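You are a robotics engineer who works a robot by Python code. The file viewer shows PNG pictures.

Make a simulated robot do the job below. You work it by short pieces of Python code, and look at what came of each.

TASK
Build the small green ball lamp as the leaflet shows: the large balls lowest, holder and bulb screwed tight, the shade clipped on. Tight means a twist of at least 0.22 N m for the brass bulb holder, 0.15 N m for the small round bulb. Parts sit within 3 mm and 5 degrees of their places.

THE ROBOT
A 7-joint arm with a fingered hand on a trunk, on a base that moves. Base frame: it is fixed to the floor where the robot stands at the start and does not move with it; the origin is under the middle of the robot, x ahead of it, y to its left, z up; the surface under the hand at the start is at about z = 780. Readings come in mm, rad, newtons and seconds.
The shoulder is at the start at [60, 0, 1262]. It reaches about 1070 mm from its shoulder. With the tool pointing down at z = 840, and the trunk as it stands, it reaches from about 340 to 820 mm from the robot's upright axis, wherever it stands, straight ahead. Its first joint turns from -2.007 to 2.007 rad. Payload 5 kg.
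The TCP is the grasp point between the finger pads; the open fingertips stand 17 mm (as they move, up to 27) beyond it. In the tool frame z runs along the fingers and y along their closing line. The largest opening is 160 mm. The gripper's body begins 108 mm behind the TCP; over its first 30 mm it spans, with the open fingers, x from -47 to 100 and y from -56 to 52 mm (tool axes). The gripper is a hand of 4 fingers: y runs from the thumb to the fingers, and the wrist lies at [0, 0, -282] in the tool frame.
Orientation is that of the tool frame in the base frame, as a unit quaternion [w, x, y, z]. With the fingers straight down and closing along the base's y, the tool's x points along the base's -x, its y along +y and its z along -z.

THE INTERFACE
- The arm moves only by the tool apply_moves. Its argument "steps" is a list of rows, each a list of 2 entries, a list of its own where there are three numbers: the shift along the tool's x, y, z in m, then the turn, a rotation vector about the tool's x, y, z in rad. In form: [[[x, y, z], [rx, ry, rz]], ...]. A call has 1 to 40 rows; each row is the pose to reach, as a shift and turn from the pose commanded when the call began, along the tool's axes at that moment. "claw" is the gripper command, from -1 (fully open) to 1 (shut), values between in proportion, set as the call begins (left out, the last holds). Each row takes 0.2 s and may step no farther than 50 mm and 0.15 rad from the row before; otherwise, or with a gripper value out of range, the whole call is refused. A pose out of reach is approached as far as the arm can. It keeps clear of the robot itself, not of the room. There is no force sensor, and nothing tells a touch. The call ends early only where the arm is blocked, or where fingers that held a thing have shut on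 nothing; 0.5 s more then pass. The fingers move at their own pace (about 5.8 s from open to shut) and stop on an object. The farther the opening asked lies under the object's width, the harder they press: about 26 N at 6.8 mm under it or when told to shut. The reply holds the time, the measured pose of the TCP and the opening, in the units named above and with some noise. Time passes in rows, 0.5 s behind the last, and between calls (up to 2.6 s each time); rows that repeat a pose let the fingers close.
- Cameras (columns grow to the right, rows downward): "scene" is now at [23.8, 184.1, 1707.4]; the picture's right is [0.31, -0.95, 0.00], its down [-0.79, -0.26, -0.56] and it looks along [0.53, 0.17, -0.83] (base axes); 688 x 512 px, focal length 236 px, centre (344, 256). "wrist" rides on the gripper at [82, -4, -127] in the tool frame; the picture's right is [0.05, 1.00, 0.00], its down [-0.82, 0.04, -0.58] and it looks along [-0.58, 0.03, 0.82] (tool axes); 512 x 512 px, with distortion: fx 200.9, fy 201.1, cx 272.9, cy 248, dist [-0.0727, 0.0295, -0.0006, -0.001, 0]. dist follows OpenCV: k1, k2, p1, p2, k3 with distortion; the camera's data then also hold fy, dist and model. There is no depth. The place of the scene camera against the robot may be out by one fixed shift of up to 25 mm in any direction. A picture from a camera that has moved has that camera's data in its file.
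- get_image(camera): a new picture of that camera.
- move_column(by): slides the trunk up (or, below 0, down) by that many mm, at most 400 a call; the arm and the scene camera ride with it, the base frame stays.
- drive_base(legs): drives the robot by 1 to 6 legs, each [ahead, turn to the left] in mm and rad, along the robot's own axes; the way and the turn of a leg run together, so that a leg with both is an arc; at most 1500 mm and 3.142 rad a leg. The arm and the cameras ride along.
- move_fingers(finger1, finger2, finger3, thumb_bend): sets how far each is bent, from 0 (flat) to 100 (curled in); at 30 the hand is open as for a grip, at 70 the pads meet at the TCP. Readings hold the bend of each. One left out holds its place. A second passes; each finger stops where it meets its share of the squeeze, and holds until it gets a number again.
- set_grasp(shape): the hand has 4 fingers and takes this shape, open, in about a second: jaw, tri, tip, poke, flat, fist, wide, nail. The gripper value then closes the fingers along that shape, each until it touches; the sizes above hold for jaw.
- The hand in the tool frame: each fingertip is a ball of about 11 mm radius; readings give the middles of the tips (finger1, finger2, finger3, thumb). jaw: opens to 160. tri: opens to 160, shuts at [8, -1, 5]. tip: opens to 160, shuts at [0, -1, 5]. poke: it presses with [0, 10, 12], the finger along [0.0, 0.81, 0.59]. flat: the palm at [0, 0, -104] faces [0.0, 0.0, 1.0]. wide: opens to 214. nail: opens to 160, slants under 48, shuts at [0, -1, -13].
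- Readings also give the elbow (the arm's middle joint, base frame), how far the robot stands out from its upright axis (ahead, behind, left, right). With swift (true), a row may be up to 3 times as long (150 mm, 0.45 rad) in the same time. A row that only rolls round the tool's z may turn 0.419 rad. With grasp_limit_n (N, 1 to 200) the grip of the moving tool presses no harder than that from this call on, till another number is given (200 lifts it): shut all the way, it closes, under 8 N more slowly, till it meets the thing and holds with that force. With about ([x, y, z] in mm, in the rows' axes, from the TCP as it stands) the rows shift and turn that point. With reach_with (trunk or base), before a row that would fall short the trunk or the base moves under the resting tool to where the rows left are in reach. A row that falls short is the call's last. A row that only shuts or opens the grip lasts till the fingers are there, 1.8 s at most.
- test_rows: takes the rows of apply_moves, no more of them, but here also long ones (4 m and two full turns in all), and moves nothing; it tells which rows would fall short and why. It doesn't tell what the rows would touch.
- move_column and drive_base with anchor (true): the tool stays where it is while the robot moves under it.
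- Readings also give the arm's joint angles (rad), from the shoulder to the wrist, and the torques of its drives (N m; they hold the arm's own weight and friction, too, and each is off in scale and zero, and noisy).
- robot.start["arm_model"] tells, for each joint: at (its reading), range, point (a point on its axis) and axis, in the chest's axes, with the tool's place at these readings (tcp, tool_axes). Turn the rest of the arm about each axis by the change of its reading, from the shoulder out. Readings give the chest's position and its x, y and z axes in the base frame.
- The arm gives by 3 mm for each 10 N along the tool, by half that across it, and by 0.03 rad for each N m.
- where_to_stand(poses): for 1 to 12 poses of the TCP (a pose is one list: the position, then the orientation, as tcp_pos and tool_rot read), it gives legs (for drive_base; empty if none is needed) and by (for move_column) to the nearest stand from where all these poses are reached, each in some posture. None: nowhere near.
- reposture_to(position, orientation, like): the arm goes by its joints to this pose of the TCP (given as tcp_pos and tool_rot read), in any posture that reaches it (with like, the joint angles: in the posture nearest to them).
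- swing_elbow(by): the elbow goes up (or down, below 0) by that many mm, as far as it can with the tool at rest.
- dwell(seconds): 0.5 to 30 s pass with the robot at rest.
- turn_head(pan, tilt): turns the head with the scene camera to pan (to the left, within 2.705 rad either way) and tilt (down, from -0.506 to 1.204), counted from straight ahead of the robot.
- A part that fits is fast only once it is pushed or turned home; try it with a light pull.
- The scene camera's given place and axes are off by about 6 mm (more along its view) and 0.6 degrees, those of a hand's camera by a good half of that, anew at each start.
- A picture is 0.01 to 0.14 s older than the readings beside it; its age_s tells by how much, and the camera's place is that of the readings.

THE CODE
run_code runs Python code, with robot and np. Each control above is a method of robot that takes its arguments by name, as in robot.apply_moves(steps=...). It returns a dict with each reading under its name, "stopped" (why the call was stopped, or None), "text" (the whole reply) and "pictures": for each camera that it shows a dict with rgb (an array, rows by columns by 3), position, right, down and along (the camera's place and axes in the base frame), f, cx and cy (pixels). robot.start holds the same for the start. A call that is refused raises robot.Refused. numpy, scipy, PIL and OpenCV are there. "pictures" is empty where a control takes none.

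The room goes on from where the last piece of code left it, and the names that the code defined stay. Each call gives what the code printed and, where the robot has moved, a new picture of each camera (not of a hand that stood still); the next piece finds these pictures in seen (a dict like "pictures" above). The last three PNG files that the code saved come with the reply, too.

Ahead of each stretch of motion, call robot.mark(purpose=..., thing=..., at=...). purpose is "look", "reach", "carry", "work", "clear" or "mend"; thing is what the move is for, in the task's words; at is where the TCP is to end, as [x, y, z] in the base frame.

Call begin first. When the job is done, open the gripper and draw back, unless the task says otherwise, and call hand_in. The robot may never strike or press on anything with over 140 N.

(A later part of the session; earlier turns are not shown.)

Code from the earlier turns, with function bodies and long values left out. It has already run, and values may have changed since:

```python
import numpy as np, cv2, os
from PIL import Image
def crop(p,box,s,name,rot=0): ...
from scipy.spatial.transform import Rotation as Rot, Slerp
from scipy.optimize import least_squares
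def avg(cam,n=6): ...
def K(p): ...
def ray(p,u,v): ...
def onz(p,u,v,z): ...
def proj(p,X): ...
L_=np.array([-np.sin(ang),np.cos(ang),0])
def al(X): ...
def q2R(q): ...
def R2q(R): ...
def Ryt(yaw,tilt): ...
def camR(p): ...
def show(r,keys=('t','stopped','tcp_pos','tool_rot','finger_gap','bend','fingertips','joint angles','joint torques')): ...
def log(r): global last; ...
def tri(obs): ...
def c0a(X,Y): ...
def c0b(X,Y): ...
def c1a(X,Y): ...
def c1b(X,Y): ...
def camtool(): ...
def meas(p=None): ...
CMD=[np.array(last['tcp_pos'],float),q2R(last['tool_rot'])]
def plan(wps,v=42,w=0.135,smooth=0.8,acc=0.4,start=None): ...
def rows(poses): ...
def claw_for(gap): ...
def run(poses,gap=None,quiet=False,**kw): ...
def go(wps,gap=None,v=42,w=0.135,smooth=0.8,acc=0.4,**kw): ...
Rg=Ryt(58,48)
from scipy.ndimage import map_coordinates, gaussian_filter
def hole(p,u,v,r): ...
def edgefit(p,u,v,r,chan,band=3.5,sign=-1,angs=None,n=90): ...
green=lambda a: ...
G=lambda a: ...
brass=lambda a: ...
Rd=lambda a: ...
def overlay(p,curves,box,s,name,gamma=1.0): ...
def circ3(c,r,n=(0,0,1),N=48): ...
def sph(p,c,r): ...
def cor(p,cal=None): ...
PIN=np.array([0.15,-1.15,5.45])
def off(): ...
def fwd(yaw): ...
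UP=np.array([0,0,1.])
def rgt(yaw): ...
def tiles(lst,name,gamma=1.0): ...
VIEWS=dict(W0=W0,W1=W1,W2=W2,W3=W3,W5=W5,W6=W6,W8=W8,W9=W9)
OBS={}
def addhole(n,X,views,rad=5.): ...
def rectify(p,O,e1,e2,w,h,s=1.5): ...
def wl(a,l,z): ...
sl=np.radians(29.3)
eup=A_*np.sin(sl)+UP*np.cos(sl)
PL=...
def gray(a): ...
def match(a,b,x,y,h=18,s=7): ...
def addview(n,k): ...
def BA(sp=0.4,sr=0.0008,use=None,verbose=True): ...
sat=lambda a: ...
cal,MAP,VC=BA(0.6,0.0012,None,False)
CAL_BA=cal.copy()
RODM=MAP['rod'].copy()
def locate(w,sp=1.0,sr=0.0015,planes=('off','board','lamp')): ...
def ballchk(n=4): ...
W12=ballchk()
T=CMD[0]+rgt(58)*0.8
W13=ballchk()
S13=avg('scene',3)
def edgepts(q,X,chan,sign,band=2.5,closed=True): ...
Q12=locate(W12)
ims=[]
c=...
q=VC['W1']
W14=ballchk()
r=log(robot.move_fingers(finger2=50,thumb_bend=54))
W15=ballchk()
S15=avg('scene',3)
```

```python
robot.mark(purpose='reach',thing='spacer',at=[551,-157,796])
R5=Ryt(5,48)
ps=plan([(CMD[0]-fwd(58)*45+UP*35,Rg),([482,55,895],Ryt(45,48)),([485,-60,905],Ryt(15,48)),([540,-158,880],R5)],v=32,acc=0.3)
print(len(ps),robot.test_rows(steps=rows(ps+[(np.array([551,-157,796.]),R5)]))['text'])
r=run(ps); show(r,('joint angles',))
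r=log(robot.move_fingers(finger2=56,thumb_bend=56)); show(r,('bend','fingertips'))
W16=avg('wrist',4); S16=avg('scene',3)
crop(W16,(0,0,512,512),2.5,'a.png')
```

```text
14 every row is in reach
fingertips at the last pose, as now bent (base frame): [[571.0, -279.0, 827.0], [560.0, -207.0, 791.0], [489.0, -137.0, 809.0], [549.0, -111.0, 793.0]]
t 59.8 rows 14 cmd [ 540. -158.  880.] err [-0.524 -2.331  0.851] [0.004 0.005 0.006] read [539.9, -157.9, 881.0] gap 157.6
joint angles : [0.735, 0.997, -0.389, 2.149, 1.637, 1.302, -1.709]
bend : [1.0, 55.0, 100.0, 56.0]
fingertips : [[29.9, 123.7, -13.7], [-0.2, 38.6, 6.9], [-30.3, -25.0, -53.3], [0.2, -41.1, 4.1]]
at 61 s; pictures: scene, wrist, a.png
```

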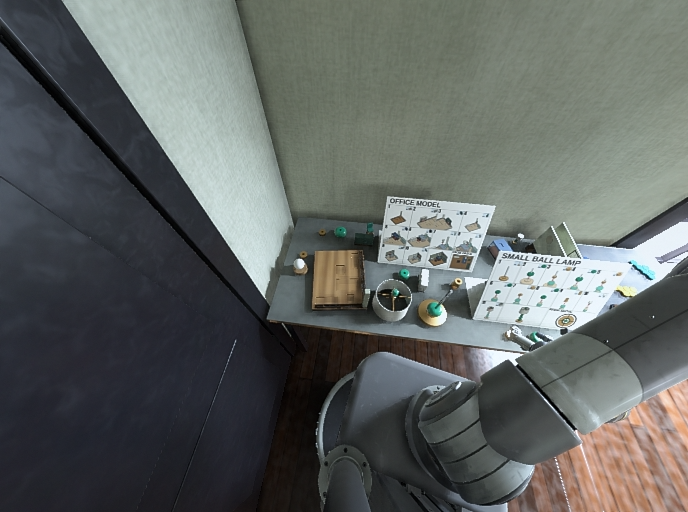

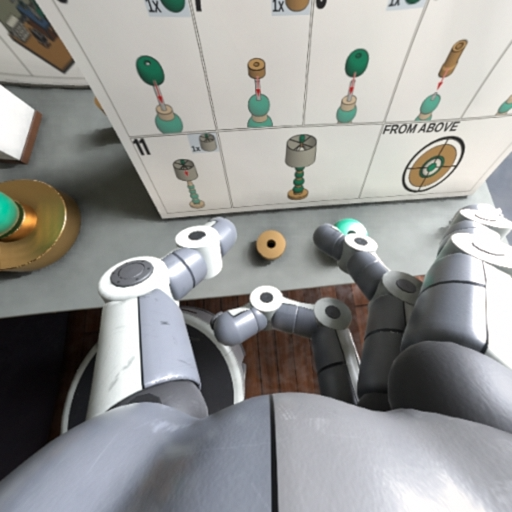

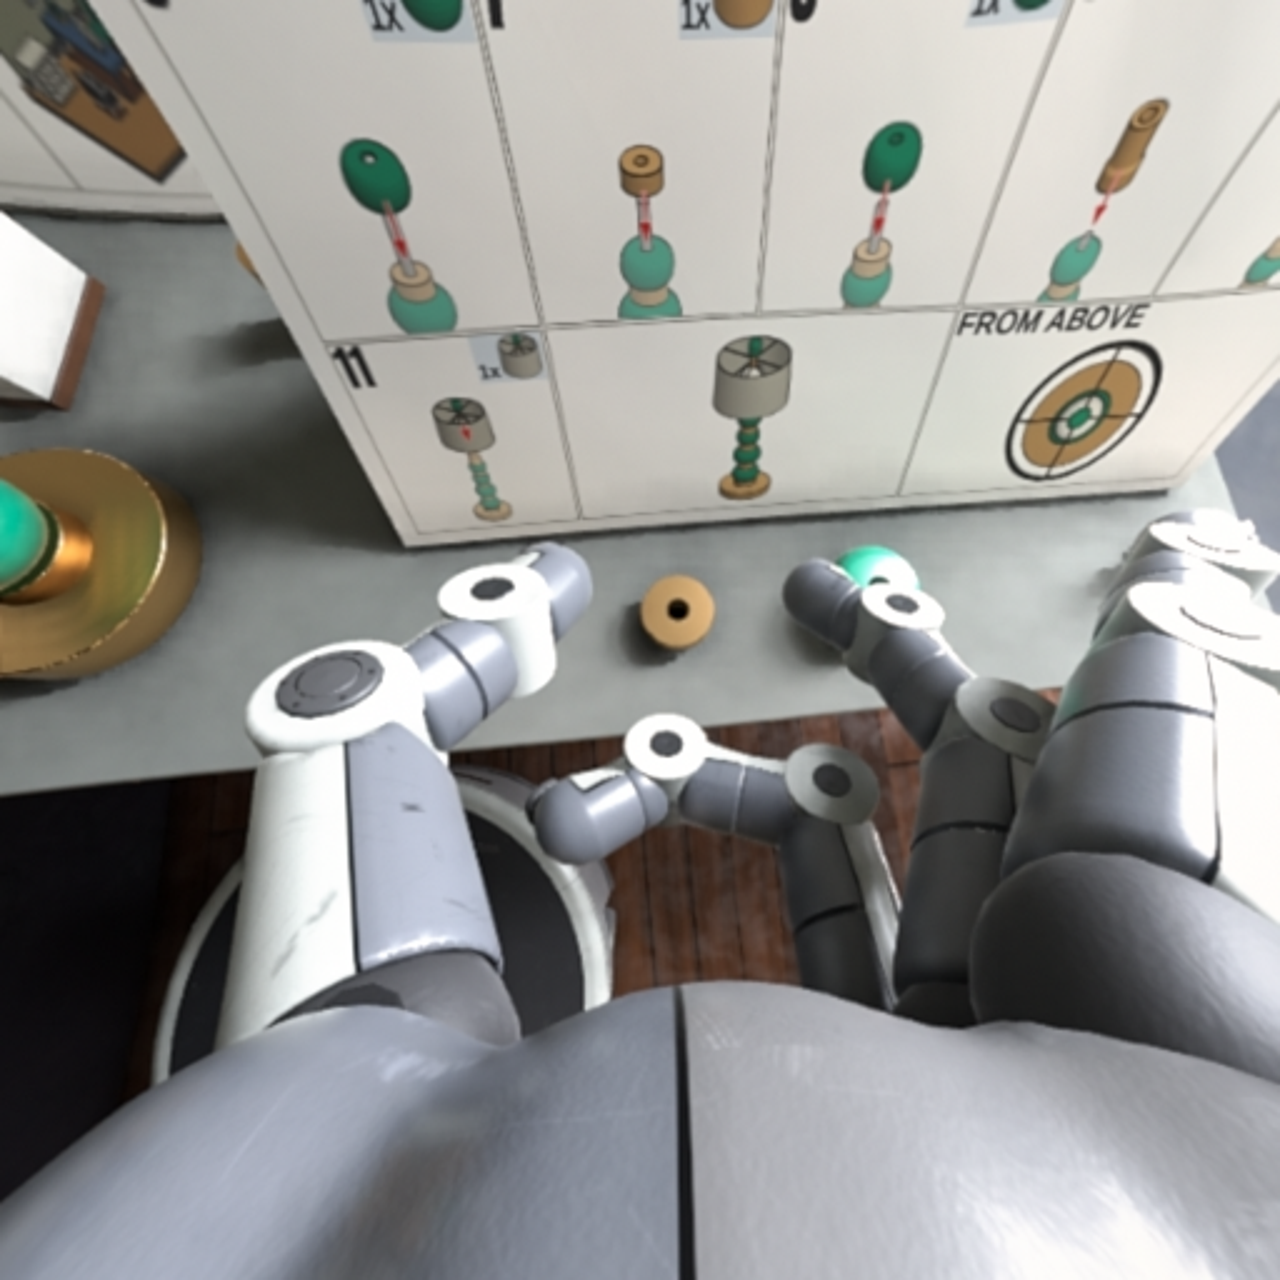

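```python
VIEWS['W16']=W16; print(addview('lamp','W16'))
h16=hole(W16,270.6,243.3,4.3); e16=edgefit(W16,270.6,243.3,14.6,brass); print(h16,e16[:2])
OBS['s3']['W16']=h16[:2]
cal2,MAP2,VC2=BA(0.8,0.0015,None,True); print({k:v for k,v in MAP2.items() if isinstance(k,str)})
print(MAP2['s3']-VC2['W16']['position'])
X=onz(cor(W16),*h16[:2],796); print(X,X-cor(W16)['position'])
T=X+UP*20-R5@PIN+off()-fwd(5)*2
r=go([(T,R5)],v=22)
W17=avg('wrist',4); u,v=proj(cor(W17),X)[0]
h17=hole(W17,u,v,6); e17=edgefit(W17,u,v,20.3,brass); print(h17,e17[:2])
for z in [792,795,798,801]:
    for w,h,e in [(W16,h16,e16),(W17,h17,e17)]:
        Y=onz(cor(w),*h[:2],z); print(z,Y,(Y-cor(w)['position'])@w['along']*e[0][2]/201)
crop(W17,(185,165,385,325),6.5,'a.png')
im,uv=rectify(cor(W16),PL['lamp'][0]-eup*110,-L_,-eup,420,195,0.3); Image.fromarray(im.clip(0,255).astype(np.uint8)).save('b.png')
```

```text
35
(270.8043212890625, 243.36341857910156, array([8.175, 8.389])) (array([270.645, 244.138,  14.489]), np.float64(0.11589607961314305))
cal [-1.075 -1.382  1.645 -5.248 -0.965  1.898] sd [0.614 0.645 1.938 1.22  1.227 1.217] rms 0.10605348901774278
W0 [ 2.147 -0.951 -0.105] [-0.948 -1.527  0.164] 84 0.05
W1 [ 0.513  0.143 -0.658] [-0.067  0.189 -0.099] 85 0.05
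W2 [-0.994 -0.06   0.028] [-1.141  0.463  1.163] 85 0.17
W3 [-0.176  0.012 -0.459] [0.029 0.275 0.049] 3 0.05
W5 [-0.188  0.002  0.093] [ 0.009  0.164 -0.077] 2 0.03
W6 [-0.105  0.088  0.054] [0.043 0.06  0.002] 2 0.0
W8 [1.07  0.023 0.706] [ 0.52  -0.937 -1.095] 85 0.11
W9 [0.851 0.276 0.174] [-0.38  -1.528 -0.811] 98 0.13
W10 [-0.416 -0.581  0.399] [-0.085  0.788 -0.288] 83 0.09
W16 [-0.707  0.165 -0.329] [0.464 0.444 0.491] 36 0.05
{'s2': array([617.167, 740.431, 799.446]), 's1': array([769.843, 710.064, 799.691]), 'b2': array([797.018, 621.498, 820.478]), 'b3': array([672.155, 281.259, 813.836]), 'b1': array([698.824, 778.329, 813.256]), 's3': array([ 555.685, -155.962,  798.854]), 'b4': array([ 575.571, -245.958,  810.666]), 'rod': array([ 539.862,  141.282, 1001.36 ])}
[  54.036    1.637 -227.168]
[ 556.955 -155.192  796.   ] [  56.014    1.541 -229.667]
t 62.0 rows 5 cmd [ 550.548 -156.136  818.074] err [-1.211 -0.936  0.281] [0.003 0.006 0.006] read [549.4, -156.5, 817.9] gap 153.5
(273.2613220214844, 238.05694580078125, array([11.831, 11.853])) (array([273.131, 238.946,  19.884]), np.float64(0.23099023766515758))
792 [ 557.93  -155.166  792.   ] 17.331358371516856
792 [ 556.553 -155.467  792.   ] 17.473669987981634
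795 [ 557.199 -155.186  795.   ] 17.108844681111638
795 [ 555.731 -155.461  795.   ] 17.166334777768032
798 [ 556.467 -155.206  798.   ] 16.88633099070642
798 [ 554.909 -155.455  798.   ] 16.858999567554424
801 [ 555.735 -155.226  801.   ] 16.663817300301204
801 [ 554.088 -155.449  801.   ] 16.55166435734082
at 62 s; pictures: scene, wrist, a.png, b.png
```

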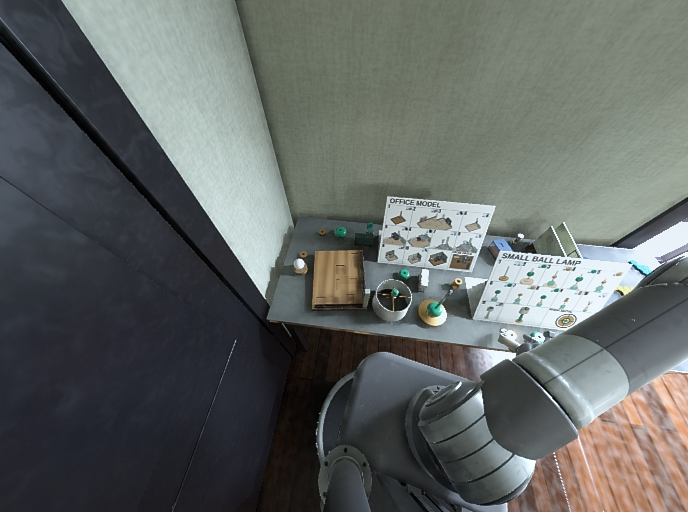

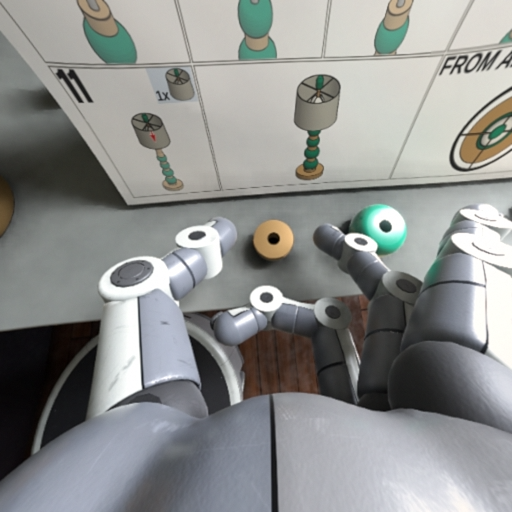

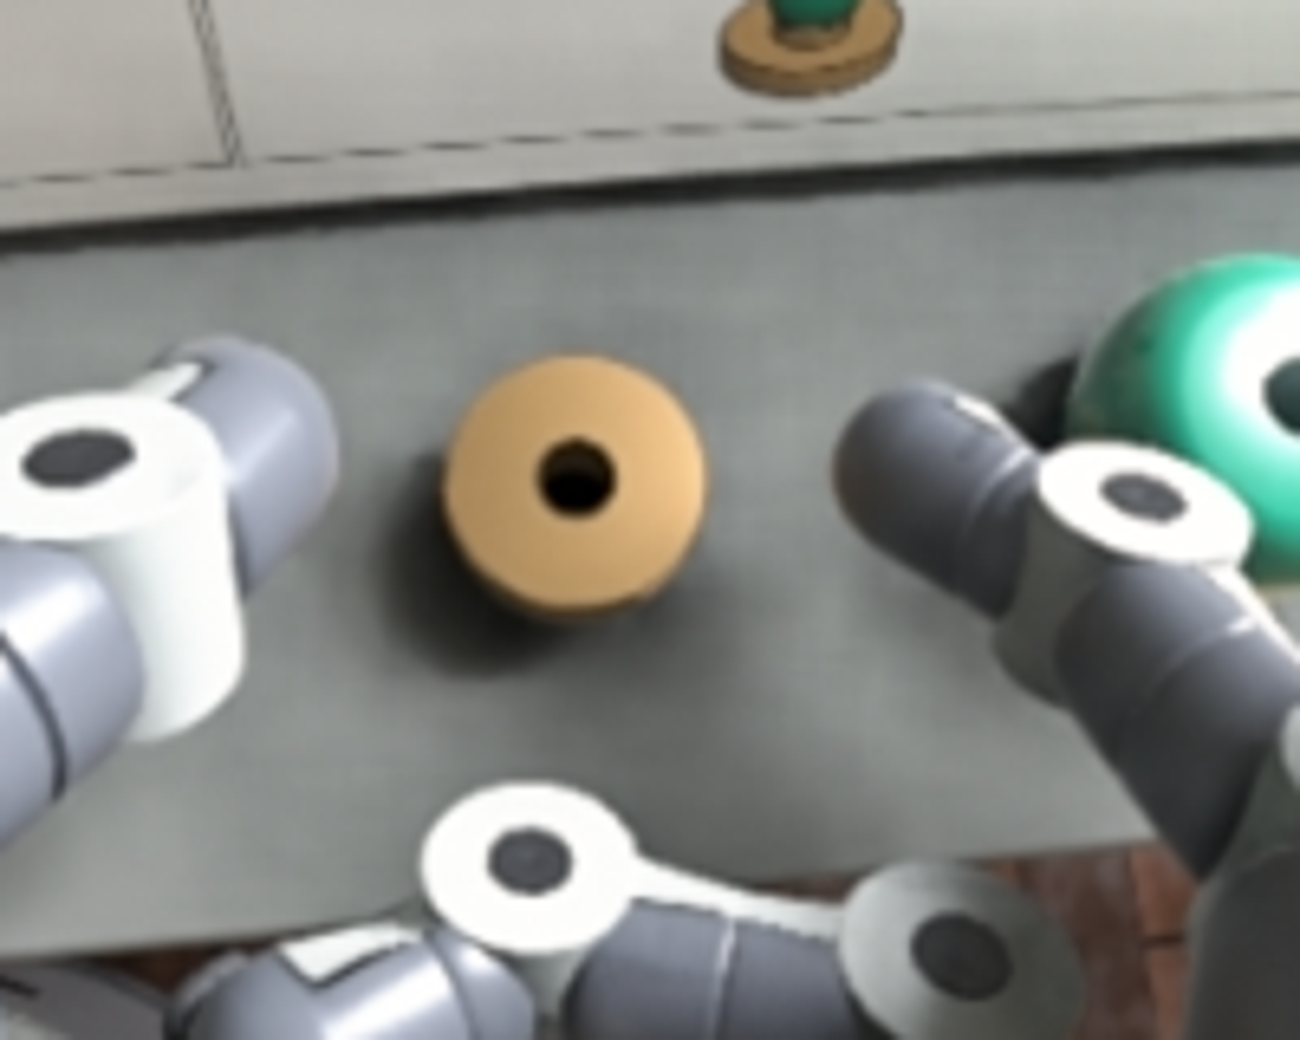

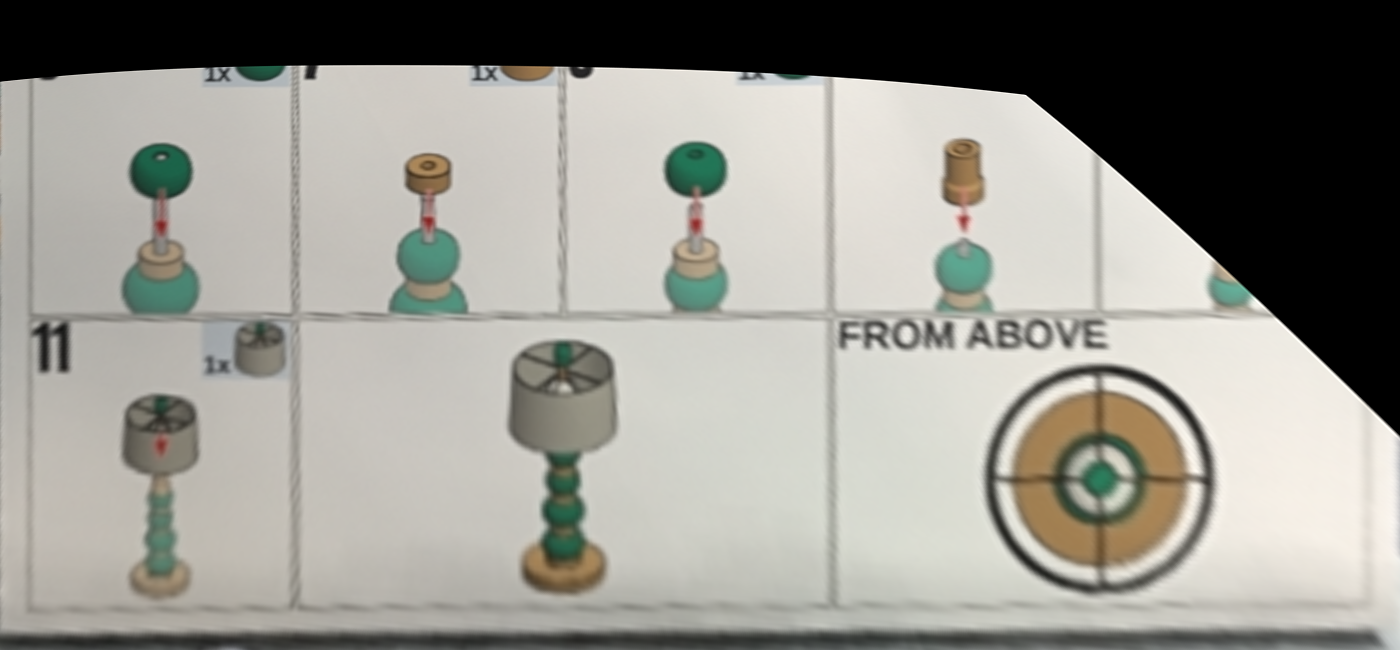

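```python
CAL_BA=cal2.copy(); MAP=MAP2; VC=VC2; RODM=MAP['rod'].copy()
T=np.array([554.9,-155.45,793.8])-R5@PIN+off()
r=go([(T,R5)],v=9,acc=0.6); show(r,('joint torques',))
W18=avg('wrist',3); h18=hole(W18,274,234,6.7); print(h18)
if abs(h18[0]-274.4)<3 and abs(h18[1]-235)<2.5:
    r=log(robot.move_fingers(finger2=65,thumb_bend=64)); show(r,('bend','fingertips','joint torques'))
W19=avg('wrist',3); h19=hole(W19,278,234,6.7); print(h19)
tiles([(W18,277,237,50,6),(W19,277,237,50,6)],'a.png')
```

```text
t 63.3 rows 4 cmd [ 552.076 -156.021  797.054] err [-0.87   0.391  1.912] [0.006 0.004 0.005] read [551.6, -156.1, 797.1] gap 153.0
joint torques : [0.67, -35.96, -1.61, 0.43, 0.05, 0.65, -0.19]
(273.9984130859375, 233.0316162109375, array([13.093, 13.849]))
bend : [1.0, 60.0, 100.0, 63.0]
fingertips : [[29.9, 123.7, -13.7], [0.4, 29.6, 6.8], [-30.3, -25.0, -53.3], [-0.5, -29.1, 5.1]]
joint torques : [2.22, -35.61, -3.3, -0.45, 0.65, 0.54, -0.23]
(275.4518737792969, 234.05487060546875, array([12.979, 13.775]))
at 64 s; pictures: scene, wrist, a.png
```

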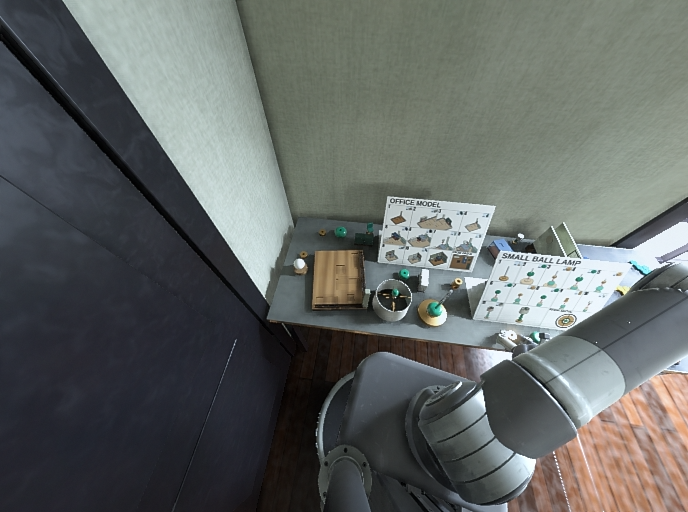

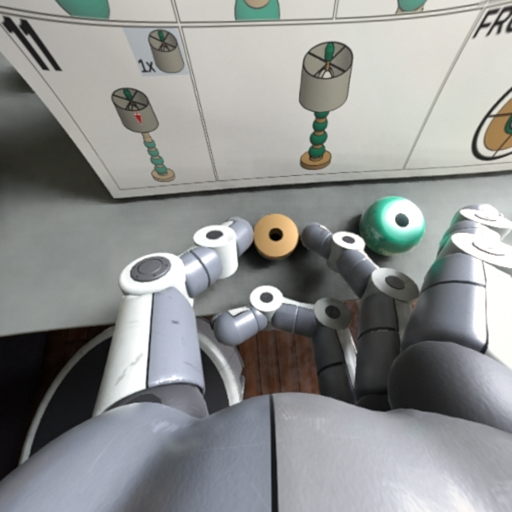

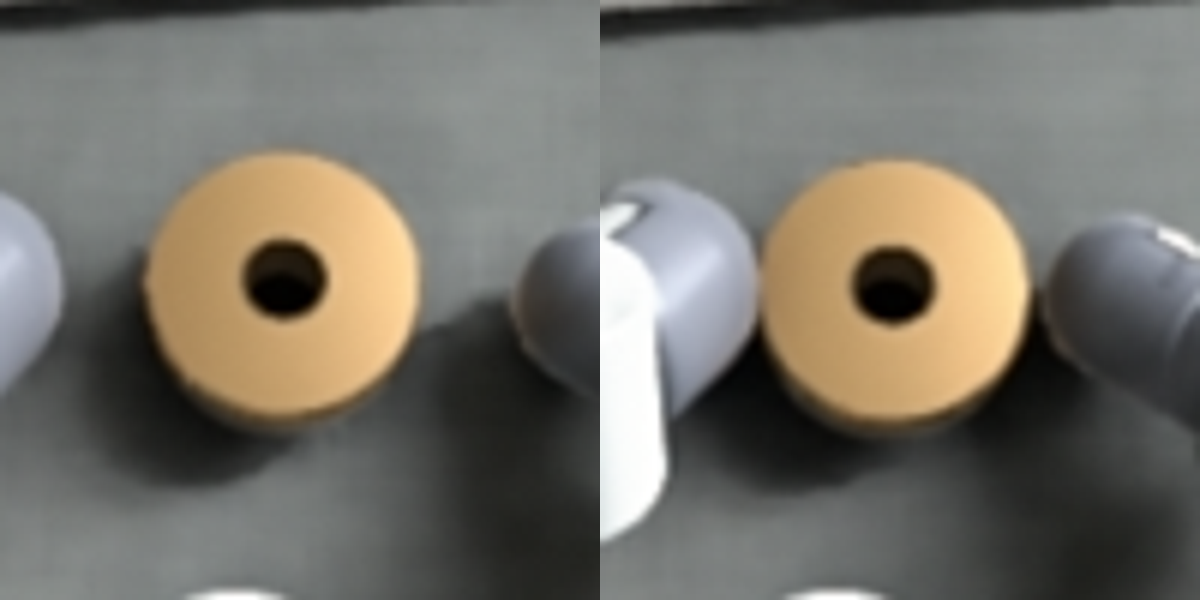

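```python
r=run([(CMD[0]+UP*1.6,R5)]*2); show(r,('bend','fingertips','joint torques'))
W20=avg('wrist',3); h20=hole(W20,277,234,6.7); print(h20)
tiles([(W19,277,237,50,6),(W20,277,237,50,6)],'a.png')
```

```text
t 65.1 rows 2 cmd [ 552.076 -156.021  798.654] err [-0.65  -0.242  0.506] [0.001 0.001 0.006] read [551.1, -156.5, 798.4] gap 136.2
bend : [1.0, 60.0, 100.0, 65.0]
fingertips : [[29.9, 123.7, -13.7], [0.0, 31.3, 6.6], [-30.3, -25.0, -53.3], [-0.4, -23.3, 4.2]]
joint torques : [1.25, -38.49, -2.33, -0.15, 0.42, 1.44, -0.08]
(280.6363525390625, 234.5706024169922, array([13.053, 13.632]))
at 65 s; pictures: scene, wrist, a.png
```

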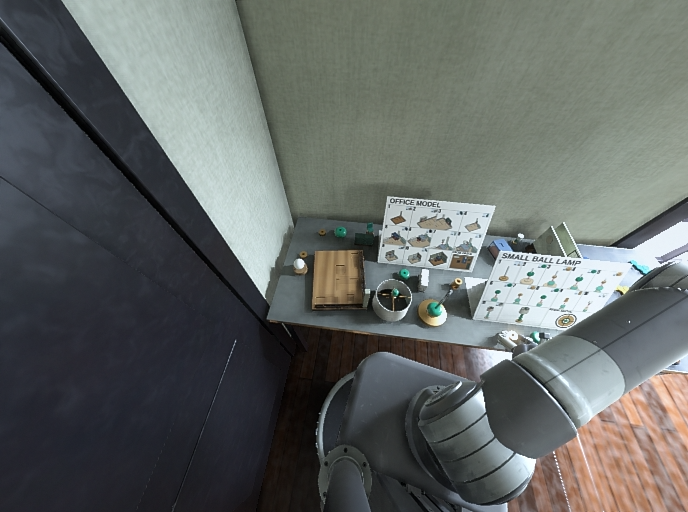

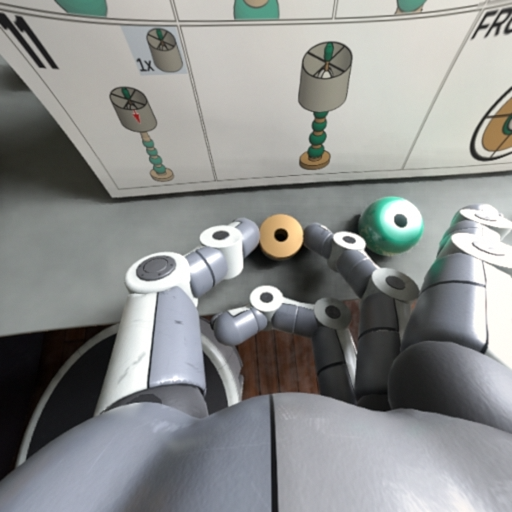

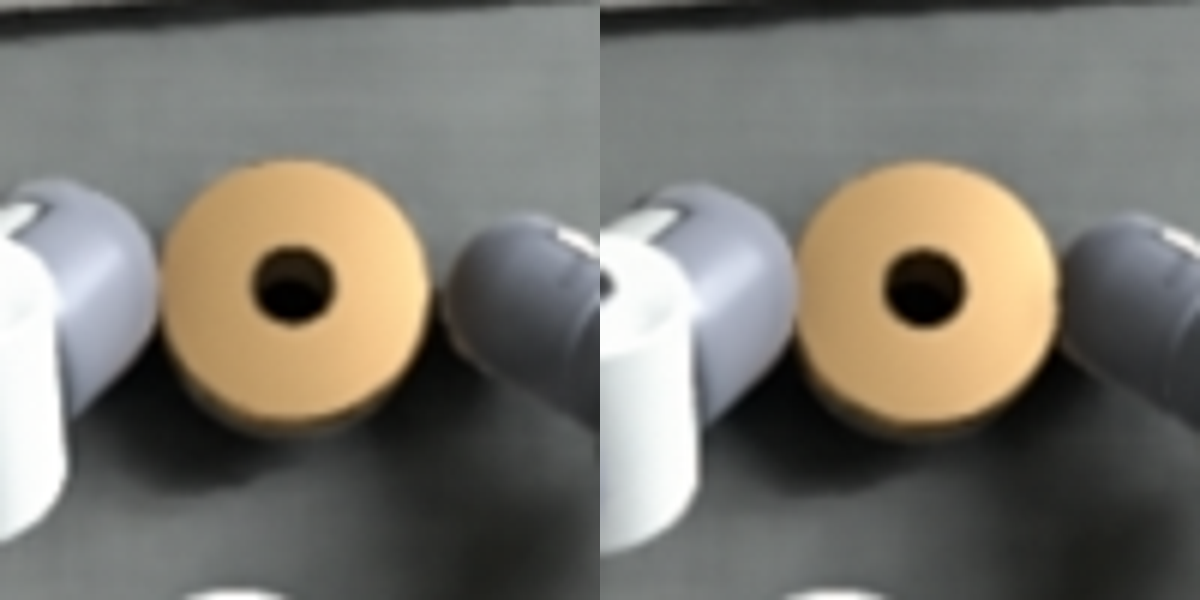

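```python
r=log(robot.move_fingers(finger2=66,thumb_bend=65)); show(r,('bend','fingertips'))
W21=avg('wrist',3); print(hole(W21,280,234,6.7))
robot.mark(purpose='carry',thing='spacer',at=[534,142,868])
r=go([(CMD[0]+UP*25-fwd(5)*5,R5)],v=10,acc=0.5); show(r,('bend','fingertips'))
W22=avg('wrist',3); print(hole(W22,280,234,6.7))
tiles([(W21,277,237,50,6),(W22,277,237,50,6)],'a.png')
```

```text
bend : [1.0, 60.0, 100.0, 63.0]
fingertips : [[29.9, 123.7, -13.7], [0.0, 29.6, 8.8], [-30.3, -25.0, -53.3], [-0.4, -23.5, 1.5]]
(281.0247802734375, 235.37258911132812, array([13.051, 13.75 ]))
t 67.3 rows 4 cmd [ 547.095 -156.457  823.654] err [-0.591  0.85   0.952] [0.001 0.001 0.004] read [546.6, -154.3, 824.6] gap 136.0
bend : [1.0, 60.0, 100.0, 63.0]
fingertips : [[29.9, 123.7, -13.7], [-0.3, 28.6, 6.8], [-30.3, -25.0, -53.3], [-0.4, -23.2, 0.8]]
(280.30029296875, 235.60585021972656, array([13.015, 13.696]))
at 67 s; pictures: scene, wrist, a.png
```

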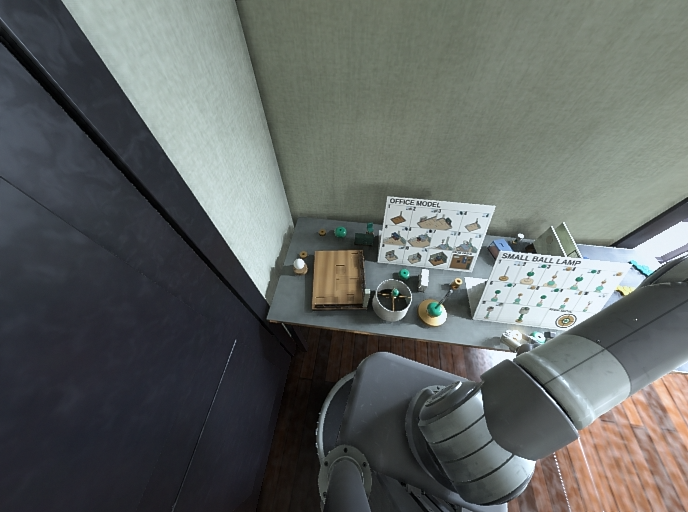

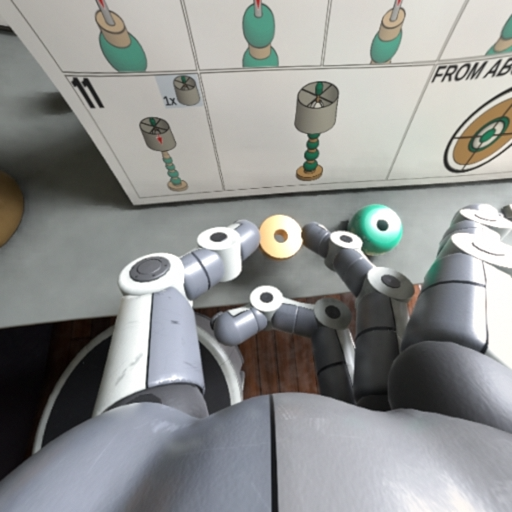

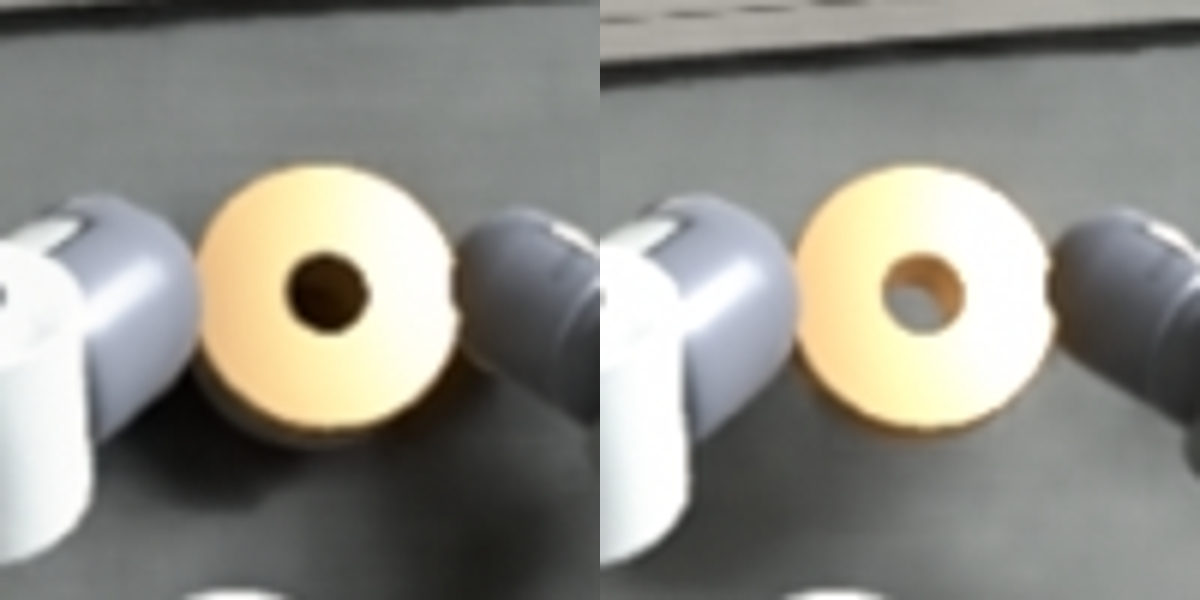

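```python
W22=avg('wrist',6)
tiles([(W18,274,235,10,30),(W22,280,237,10,30)],'a.png',0.6)
def arcfit(p,u,v,r,chan,sign,angs,band=2.0):
    g=chan(np.asarray(p['rgb'],float)); th=np.radians(angs)
    for it in range(4):
        rr=np.linspace(r-band,r+band,71)
        pr=map_coordinates(g,[v+np.outer(np.sin(th),rr),u+np.outer(np.cos(th),rr)],order=3)
        d=(sign*np.gradient(pr,axis=1)).clip(0)**4; re=(d*rr).sum(1)/(d.sum(1)+1e-12)
        pts=np.stack([u+re*np.cos(th),v+re*np.sin(th)],1)
        s=least_squares(lambda x:np.hypot(*(pts-x).T)-r,[u,v],loss='soft_l1',f_scale=0.3); u,v=s.x
    return s.x,s.fun.std()
Bl=lambda a:a[...,2]
print(arcfit(W18,273.5,238.5,6.1,Rd,1,np.arange(220,321,5)))
print(arcfit(W22,277.5,240.5,6.1,Bl,-1,np.arange(255,346,5)))
print(edgefit(W18,274,233,22.5,Rd,angs=np.r_[190:350:3])[:2],edgefit(W22,280.3,235.6,22.5,Rd,angs=np.r_[200:340:3])[:2])
for w,t,b in [(W18,(274.0,233.03),arcfit(W18,273.5,238.5,6.1,Rd,1,np.arange(220,321,5))[0]),(W22,(280.3,235.6),arcfit(W22,277.5,240.5,6.1,Bl,-1,np.arange(255,346,5))[0])]:
    q=cor(w,CAL_BA); top=q['position']+152*ray(q,*t)
    for h in (15,17,19):
        bot=onz(q,*b,top[2]-h); d=(top-bot)/h; print(top,h,np.degrees([d@fwd(5),d@rgt(5)]))
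```

```text
(array([272.714, 237.941]), np.float64(0.536877129904159))
(array([277.516, 240.301]), np.float64(0.08910624542465595))
(array([273.773, 235.007,  22.886]), np.float64(0.08251438676342414)) (array([279.764, 236.486,  22.28 ]), np.float64(0.19658058505126463))
[ 556.165 -155.016  798.187] 15 [-0.687  1.984]
[ 556.165 -155.016  798.187] 17 [-2.428  1.616]
[ 556.165 -155.016  798.187] 19 [-3.802  1.325]
[ 550.185 -159.953  823.636] 15 [-0.619  4.677]
[ 550.185 -159.953  823.636] 17 [-2.308  3.786]
[ 550.185 -159.953  823.636] 19 [-3.641  3.082]
at 67 s; pictures: a.png
```

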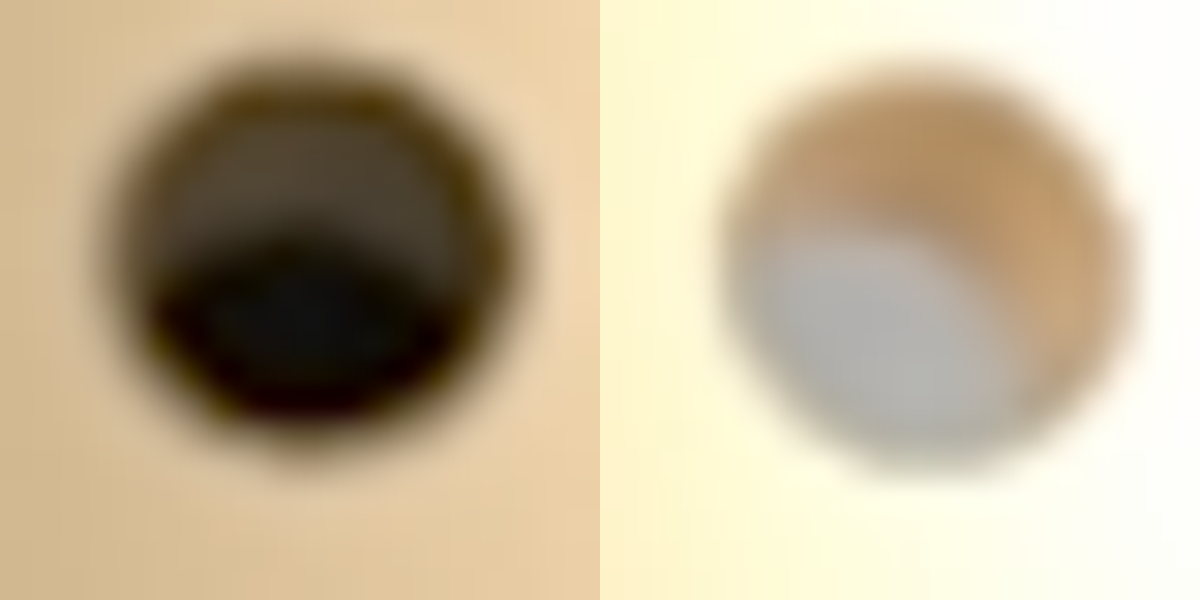

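```python
q=locate(W12); print('check',RODM-(q['position']+155*ray(q,282.27,237.6)), proj(q,RODM))
def inhand(w,top_uv,dist,bot_uv=None,h=15.5,axis=None):
    q=cor(w,CAL_BA); top=q['position']+dist*ray(q,*top_uv)
    if axis is None:
        bot=onz(q,*bot_uv,top[2]-h); axis=(top-bot)/np.linalg.norm(top-bot)
    pm,Rm=meas(w)
    return Rm.T@(top-h*axis-pm),Rm.T@axis      # bottom of the bore and its axis, tool frame
def level(R,ax):
    a=R@ax; c=np.cross(a,UP); return Rot.from_rotvec(c/max(np.linalg.norm(c),1e-9)*np.arcsin(np.linalg.norm(c))).as_matrix()@R
def world(q,w,pt):
    q0=cor(w,CAL_BA); pm,Rm=meas(w); c=camR(q0).T@(pm+Rm@pt-q0['position']); return q['position']+camR(q)@c
bt,ax=inhand(W22,(280.3,235.6),152,(277.5,240.3)); print(bt,ax)
Rl=level(Rg,ax); T=RODM+UP*6-Rl@bt
ps=plan([([510,-150,930],Ryt(8,48)),([490,-40,1050],Ryt(28,48)),(T+UP*35-fwd(58)*25,Rl),(T+UP*14,Rl),(T,Rl)],v=32,acc=0.25,smooth=0.5)
print(len(ps),robot.test_rows(steps=rows(ps))['text'])
def leafclear(ps,pts=([30,123,-13],[30,95,-50],[0,60,-20],[-30,45,-50])):
    m=1e9
    for p,R in ps:
        for t in pts:
            a,l,z=al(p+R@np.array(t,float))
            for a0,l0,l1 in [(555,-563,-143),(766,-175,241)]:
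                s=np.clip((a-a0)*np.sin(sl)+(z-788)*np.cos(sl),0,300)
                m=min(m,np.linalg.norm([a-a0-s*np.sin(sl),z-788-s*np.cos(sl),l-np.clip(l,l0,l1)])-13)
    return m
print(leafclear(ps))
```

```text
locate n 56 d [0.403 1.046 1.93 ] [0.267 2.181 0.323] rms 0.27
check [ 0.182  0.146 31.104] [[286.405 224.028]]
[-9.804  3.466 13.643] [ 0.727  0.077 -0.682]
19 every row is in reach
fingertips at the last pose, as now bent (base frame): [[641.0, 86.0, 1064.0], [561.0, 131.0, 1020.0], [480.0, 105.0, 1036.0], [514.0, 154.0, 1021.0]]
79.32356560273483
at 67 s; pictures: scene, wrist
```

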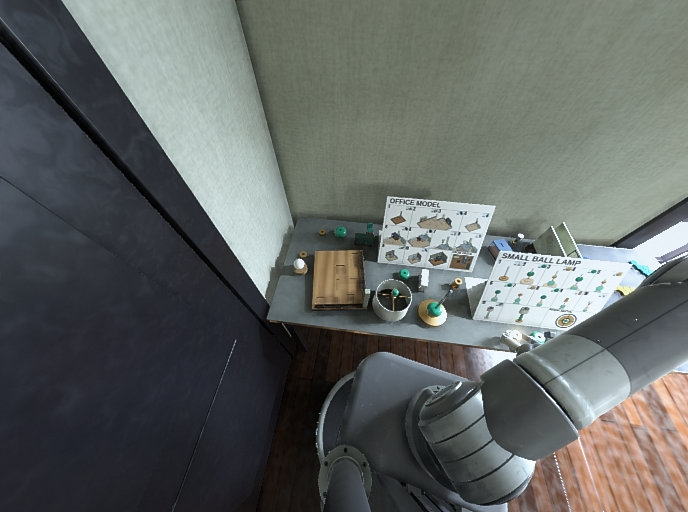

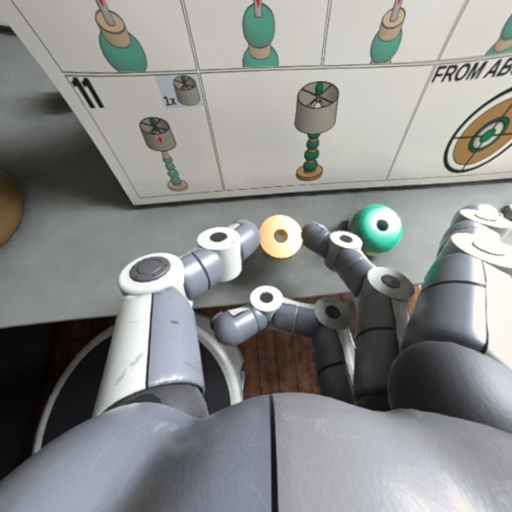

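```python
r=run(ps); show(r,('fingertips','joint torques'))
W23=avg('wrist',6); q=locate(W23); h=hole(W23,280,235.6,6.7); print(h)
bt,ax=inhand(W23,h[:2],152,axis=meas()[1]@ax)
print('rod-bore',RODM-world(q,W23,bt), proj(q,RODM))
overlay(W23,[proj(q,circ3(RODM,3.6,N=24))],(240,200,320,280),12,'a.png')
```

```text
t 71.5 rows 19 cmd [ 534.13   141.027 1023.526] err [-0.269  0.582 -1.046] [ 0.002  0.002 -0.001] read [534.1, 142.1, 1022.6] gap 136.0
fingertips : [[29.9, 123.7, -13.7], [-0.3, 28.6, 6.8], [-30.3, -25.0, -53.3], [-0.4, -23.2, 0.8]]
joint torques : [1.39, -27.54, 0.66, -1.83, 0.43, 1.62, -0.08]
locate n 73 d [0.3   0.575 1.623] [ 1.252  0.747 -0.32 ] rms 0.14
(279.7806701660156, 235.34339904785156, array([12.1  , 12.966]))
rod-bore [ 0.368 -1.71  -6.554] [[277.404 243.31 ]]
at 72 s; pictures: scene, wrist, a.png
```

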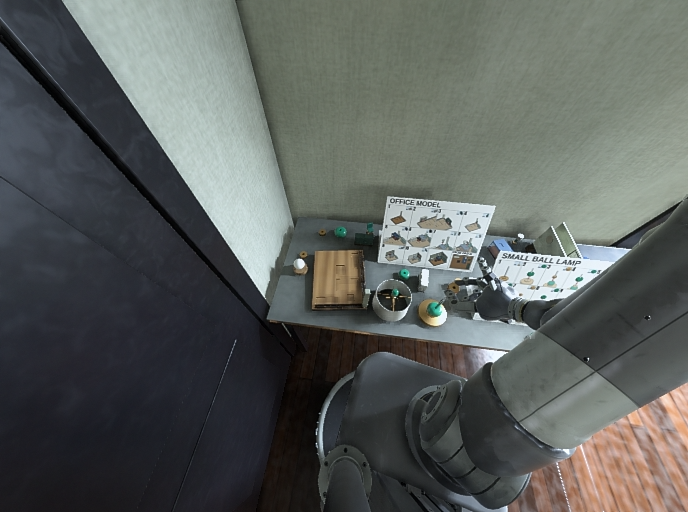

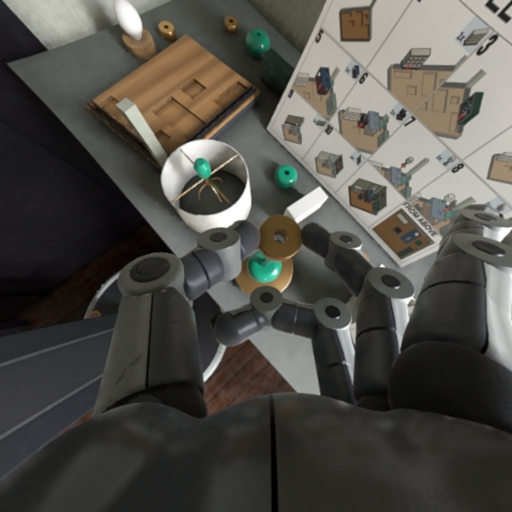

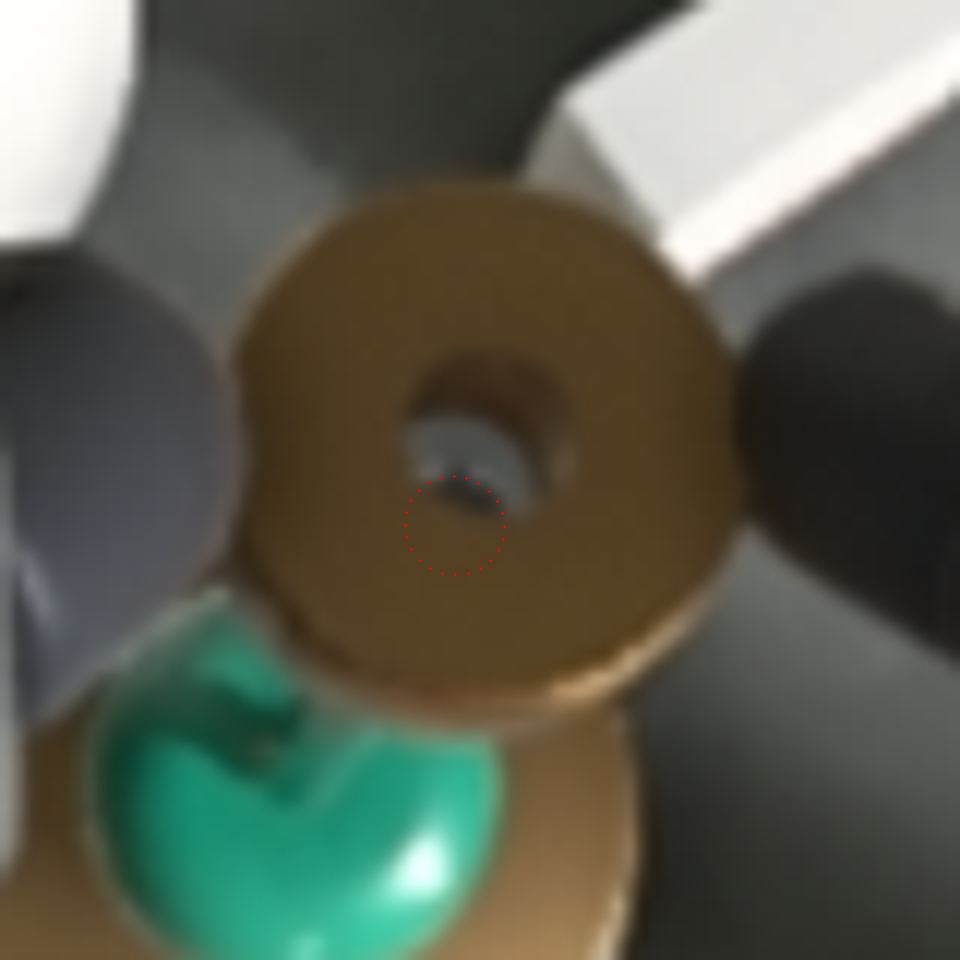

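```python
bt,ax=inhand(W23,(280.35,235.55),152,axis=meas()[1]@ax)
d=RODM-world(q,W23,bt); print(d)
T=CMD[0]+np.array([d[0],d[1],0])
r=go([(T-UP*3,Rl),(T-UP*14,Rl)],v=3,smooth=0.3,acc=1); show(r,('fingertips','joint torques'))
W24=avg('wrist',4); q=locate(W24); print('rod-bore',RODM-world(q,W24,bt))
overlay(W24,[proj(q,circ3(RODM,3.6,N=24))],(240,200,320,280),12,'a.png')
```

```text
[ 0.073 -1.362 -6.577]
t 72.8 rows 5 cmd [ 534.202  139.665 1009.526] err [-0.012 -0.652 -0.416] [ 0.004  0.    -0.002] read [533.3, 140.2, 1009.9] gap 135.9
fingertips : [[29.9, 123.7, -13.7], [-0.2, 28.9, 8.7], [-30.3, -25.0, -53.3], [-0.4, -23.2, 0.8]]
joint torques : [1.84, -27.13, 0.66, -1.64, 0.28, 1.52, -0.01]
locate n 71 d [-0.458  0.541  1.693] [-0.774  1.431  0.209] rms 0.2
rod-bore [0.597 1.548 6.785]
at 73 s; pictures: scene, wrist, a.png
```

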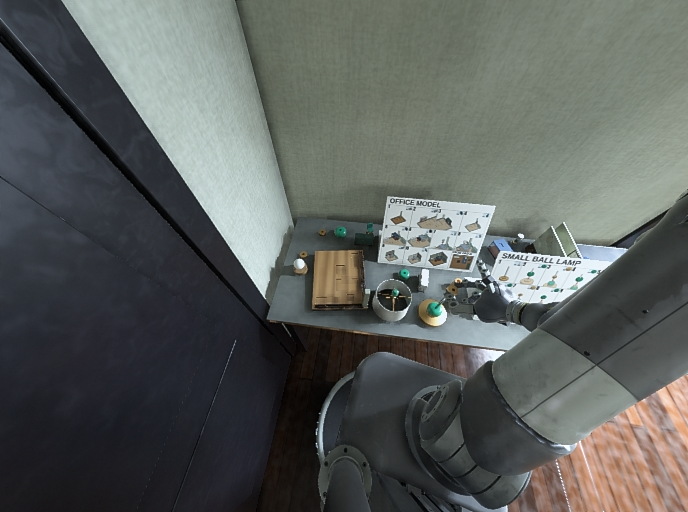

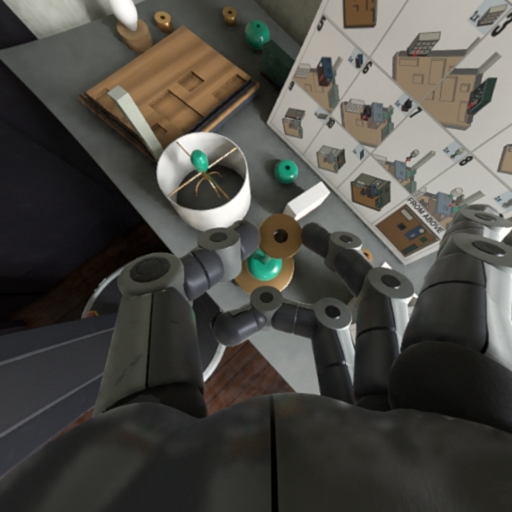

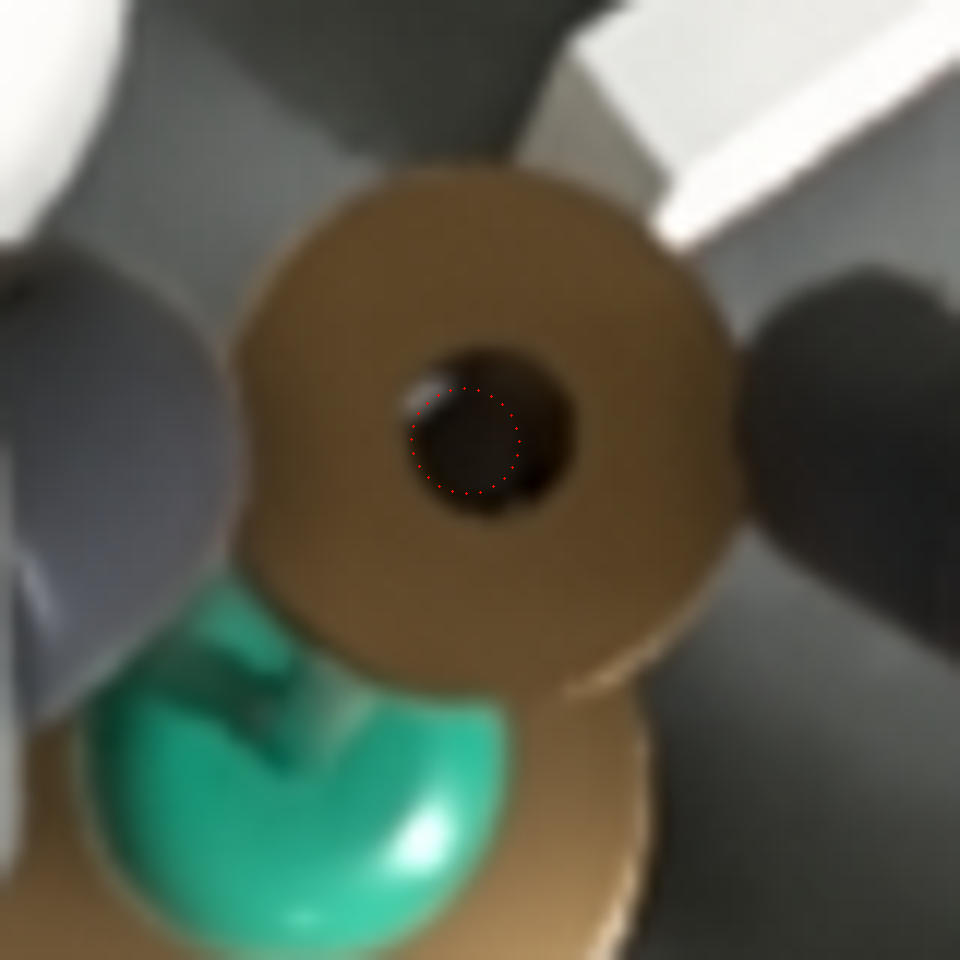

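```python
T=CMD[0]+np.array([0.4,1.0,0])
r=go([(T-UP*2,Rl),(T-UP*24,Rl)],v=4,smooth=0.3,acc=0.6); show(r,('fingertips','joint torques'))
W25=avg('wrist',4); q=locate(W25); print('rod-bore',RODM-world(q,W25,bt))
overlay(W25,[proj(q,circ3(RODM,3.6,N=24))],(240,200,320,280),12,'a.png')
```

```text
t 74.5 rows 7 cmd [534.602 140.665 985.526] err [-1.265  0.051  1.102] [0.003 0.001 0.   ] read [534.6, 140.7, 985.5] gap 135.9
fingertips : [[29.9, 123.7, -13.7], [-0.2, 28.9, 8.7], [-30.3, -25.0, -53.3], [-0.4, -23.2, 0.8]]
joint torques : [1.8, -28.64, 0.78, -0.69, -0.02, 1.37, -0.03]
locate n 65 d [1.101 0.362 0.253] [-0.667  1.767 -1.97 ] rms 0.26
rod-bore [-0.088  0.085 30.724]
at 75 s; pictures: scene, wrist, a.png
```

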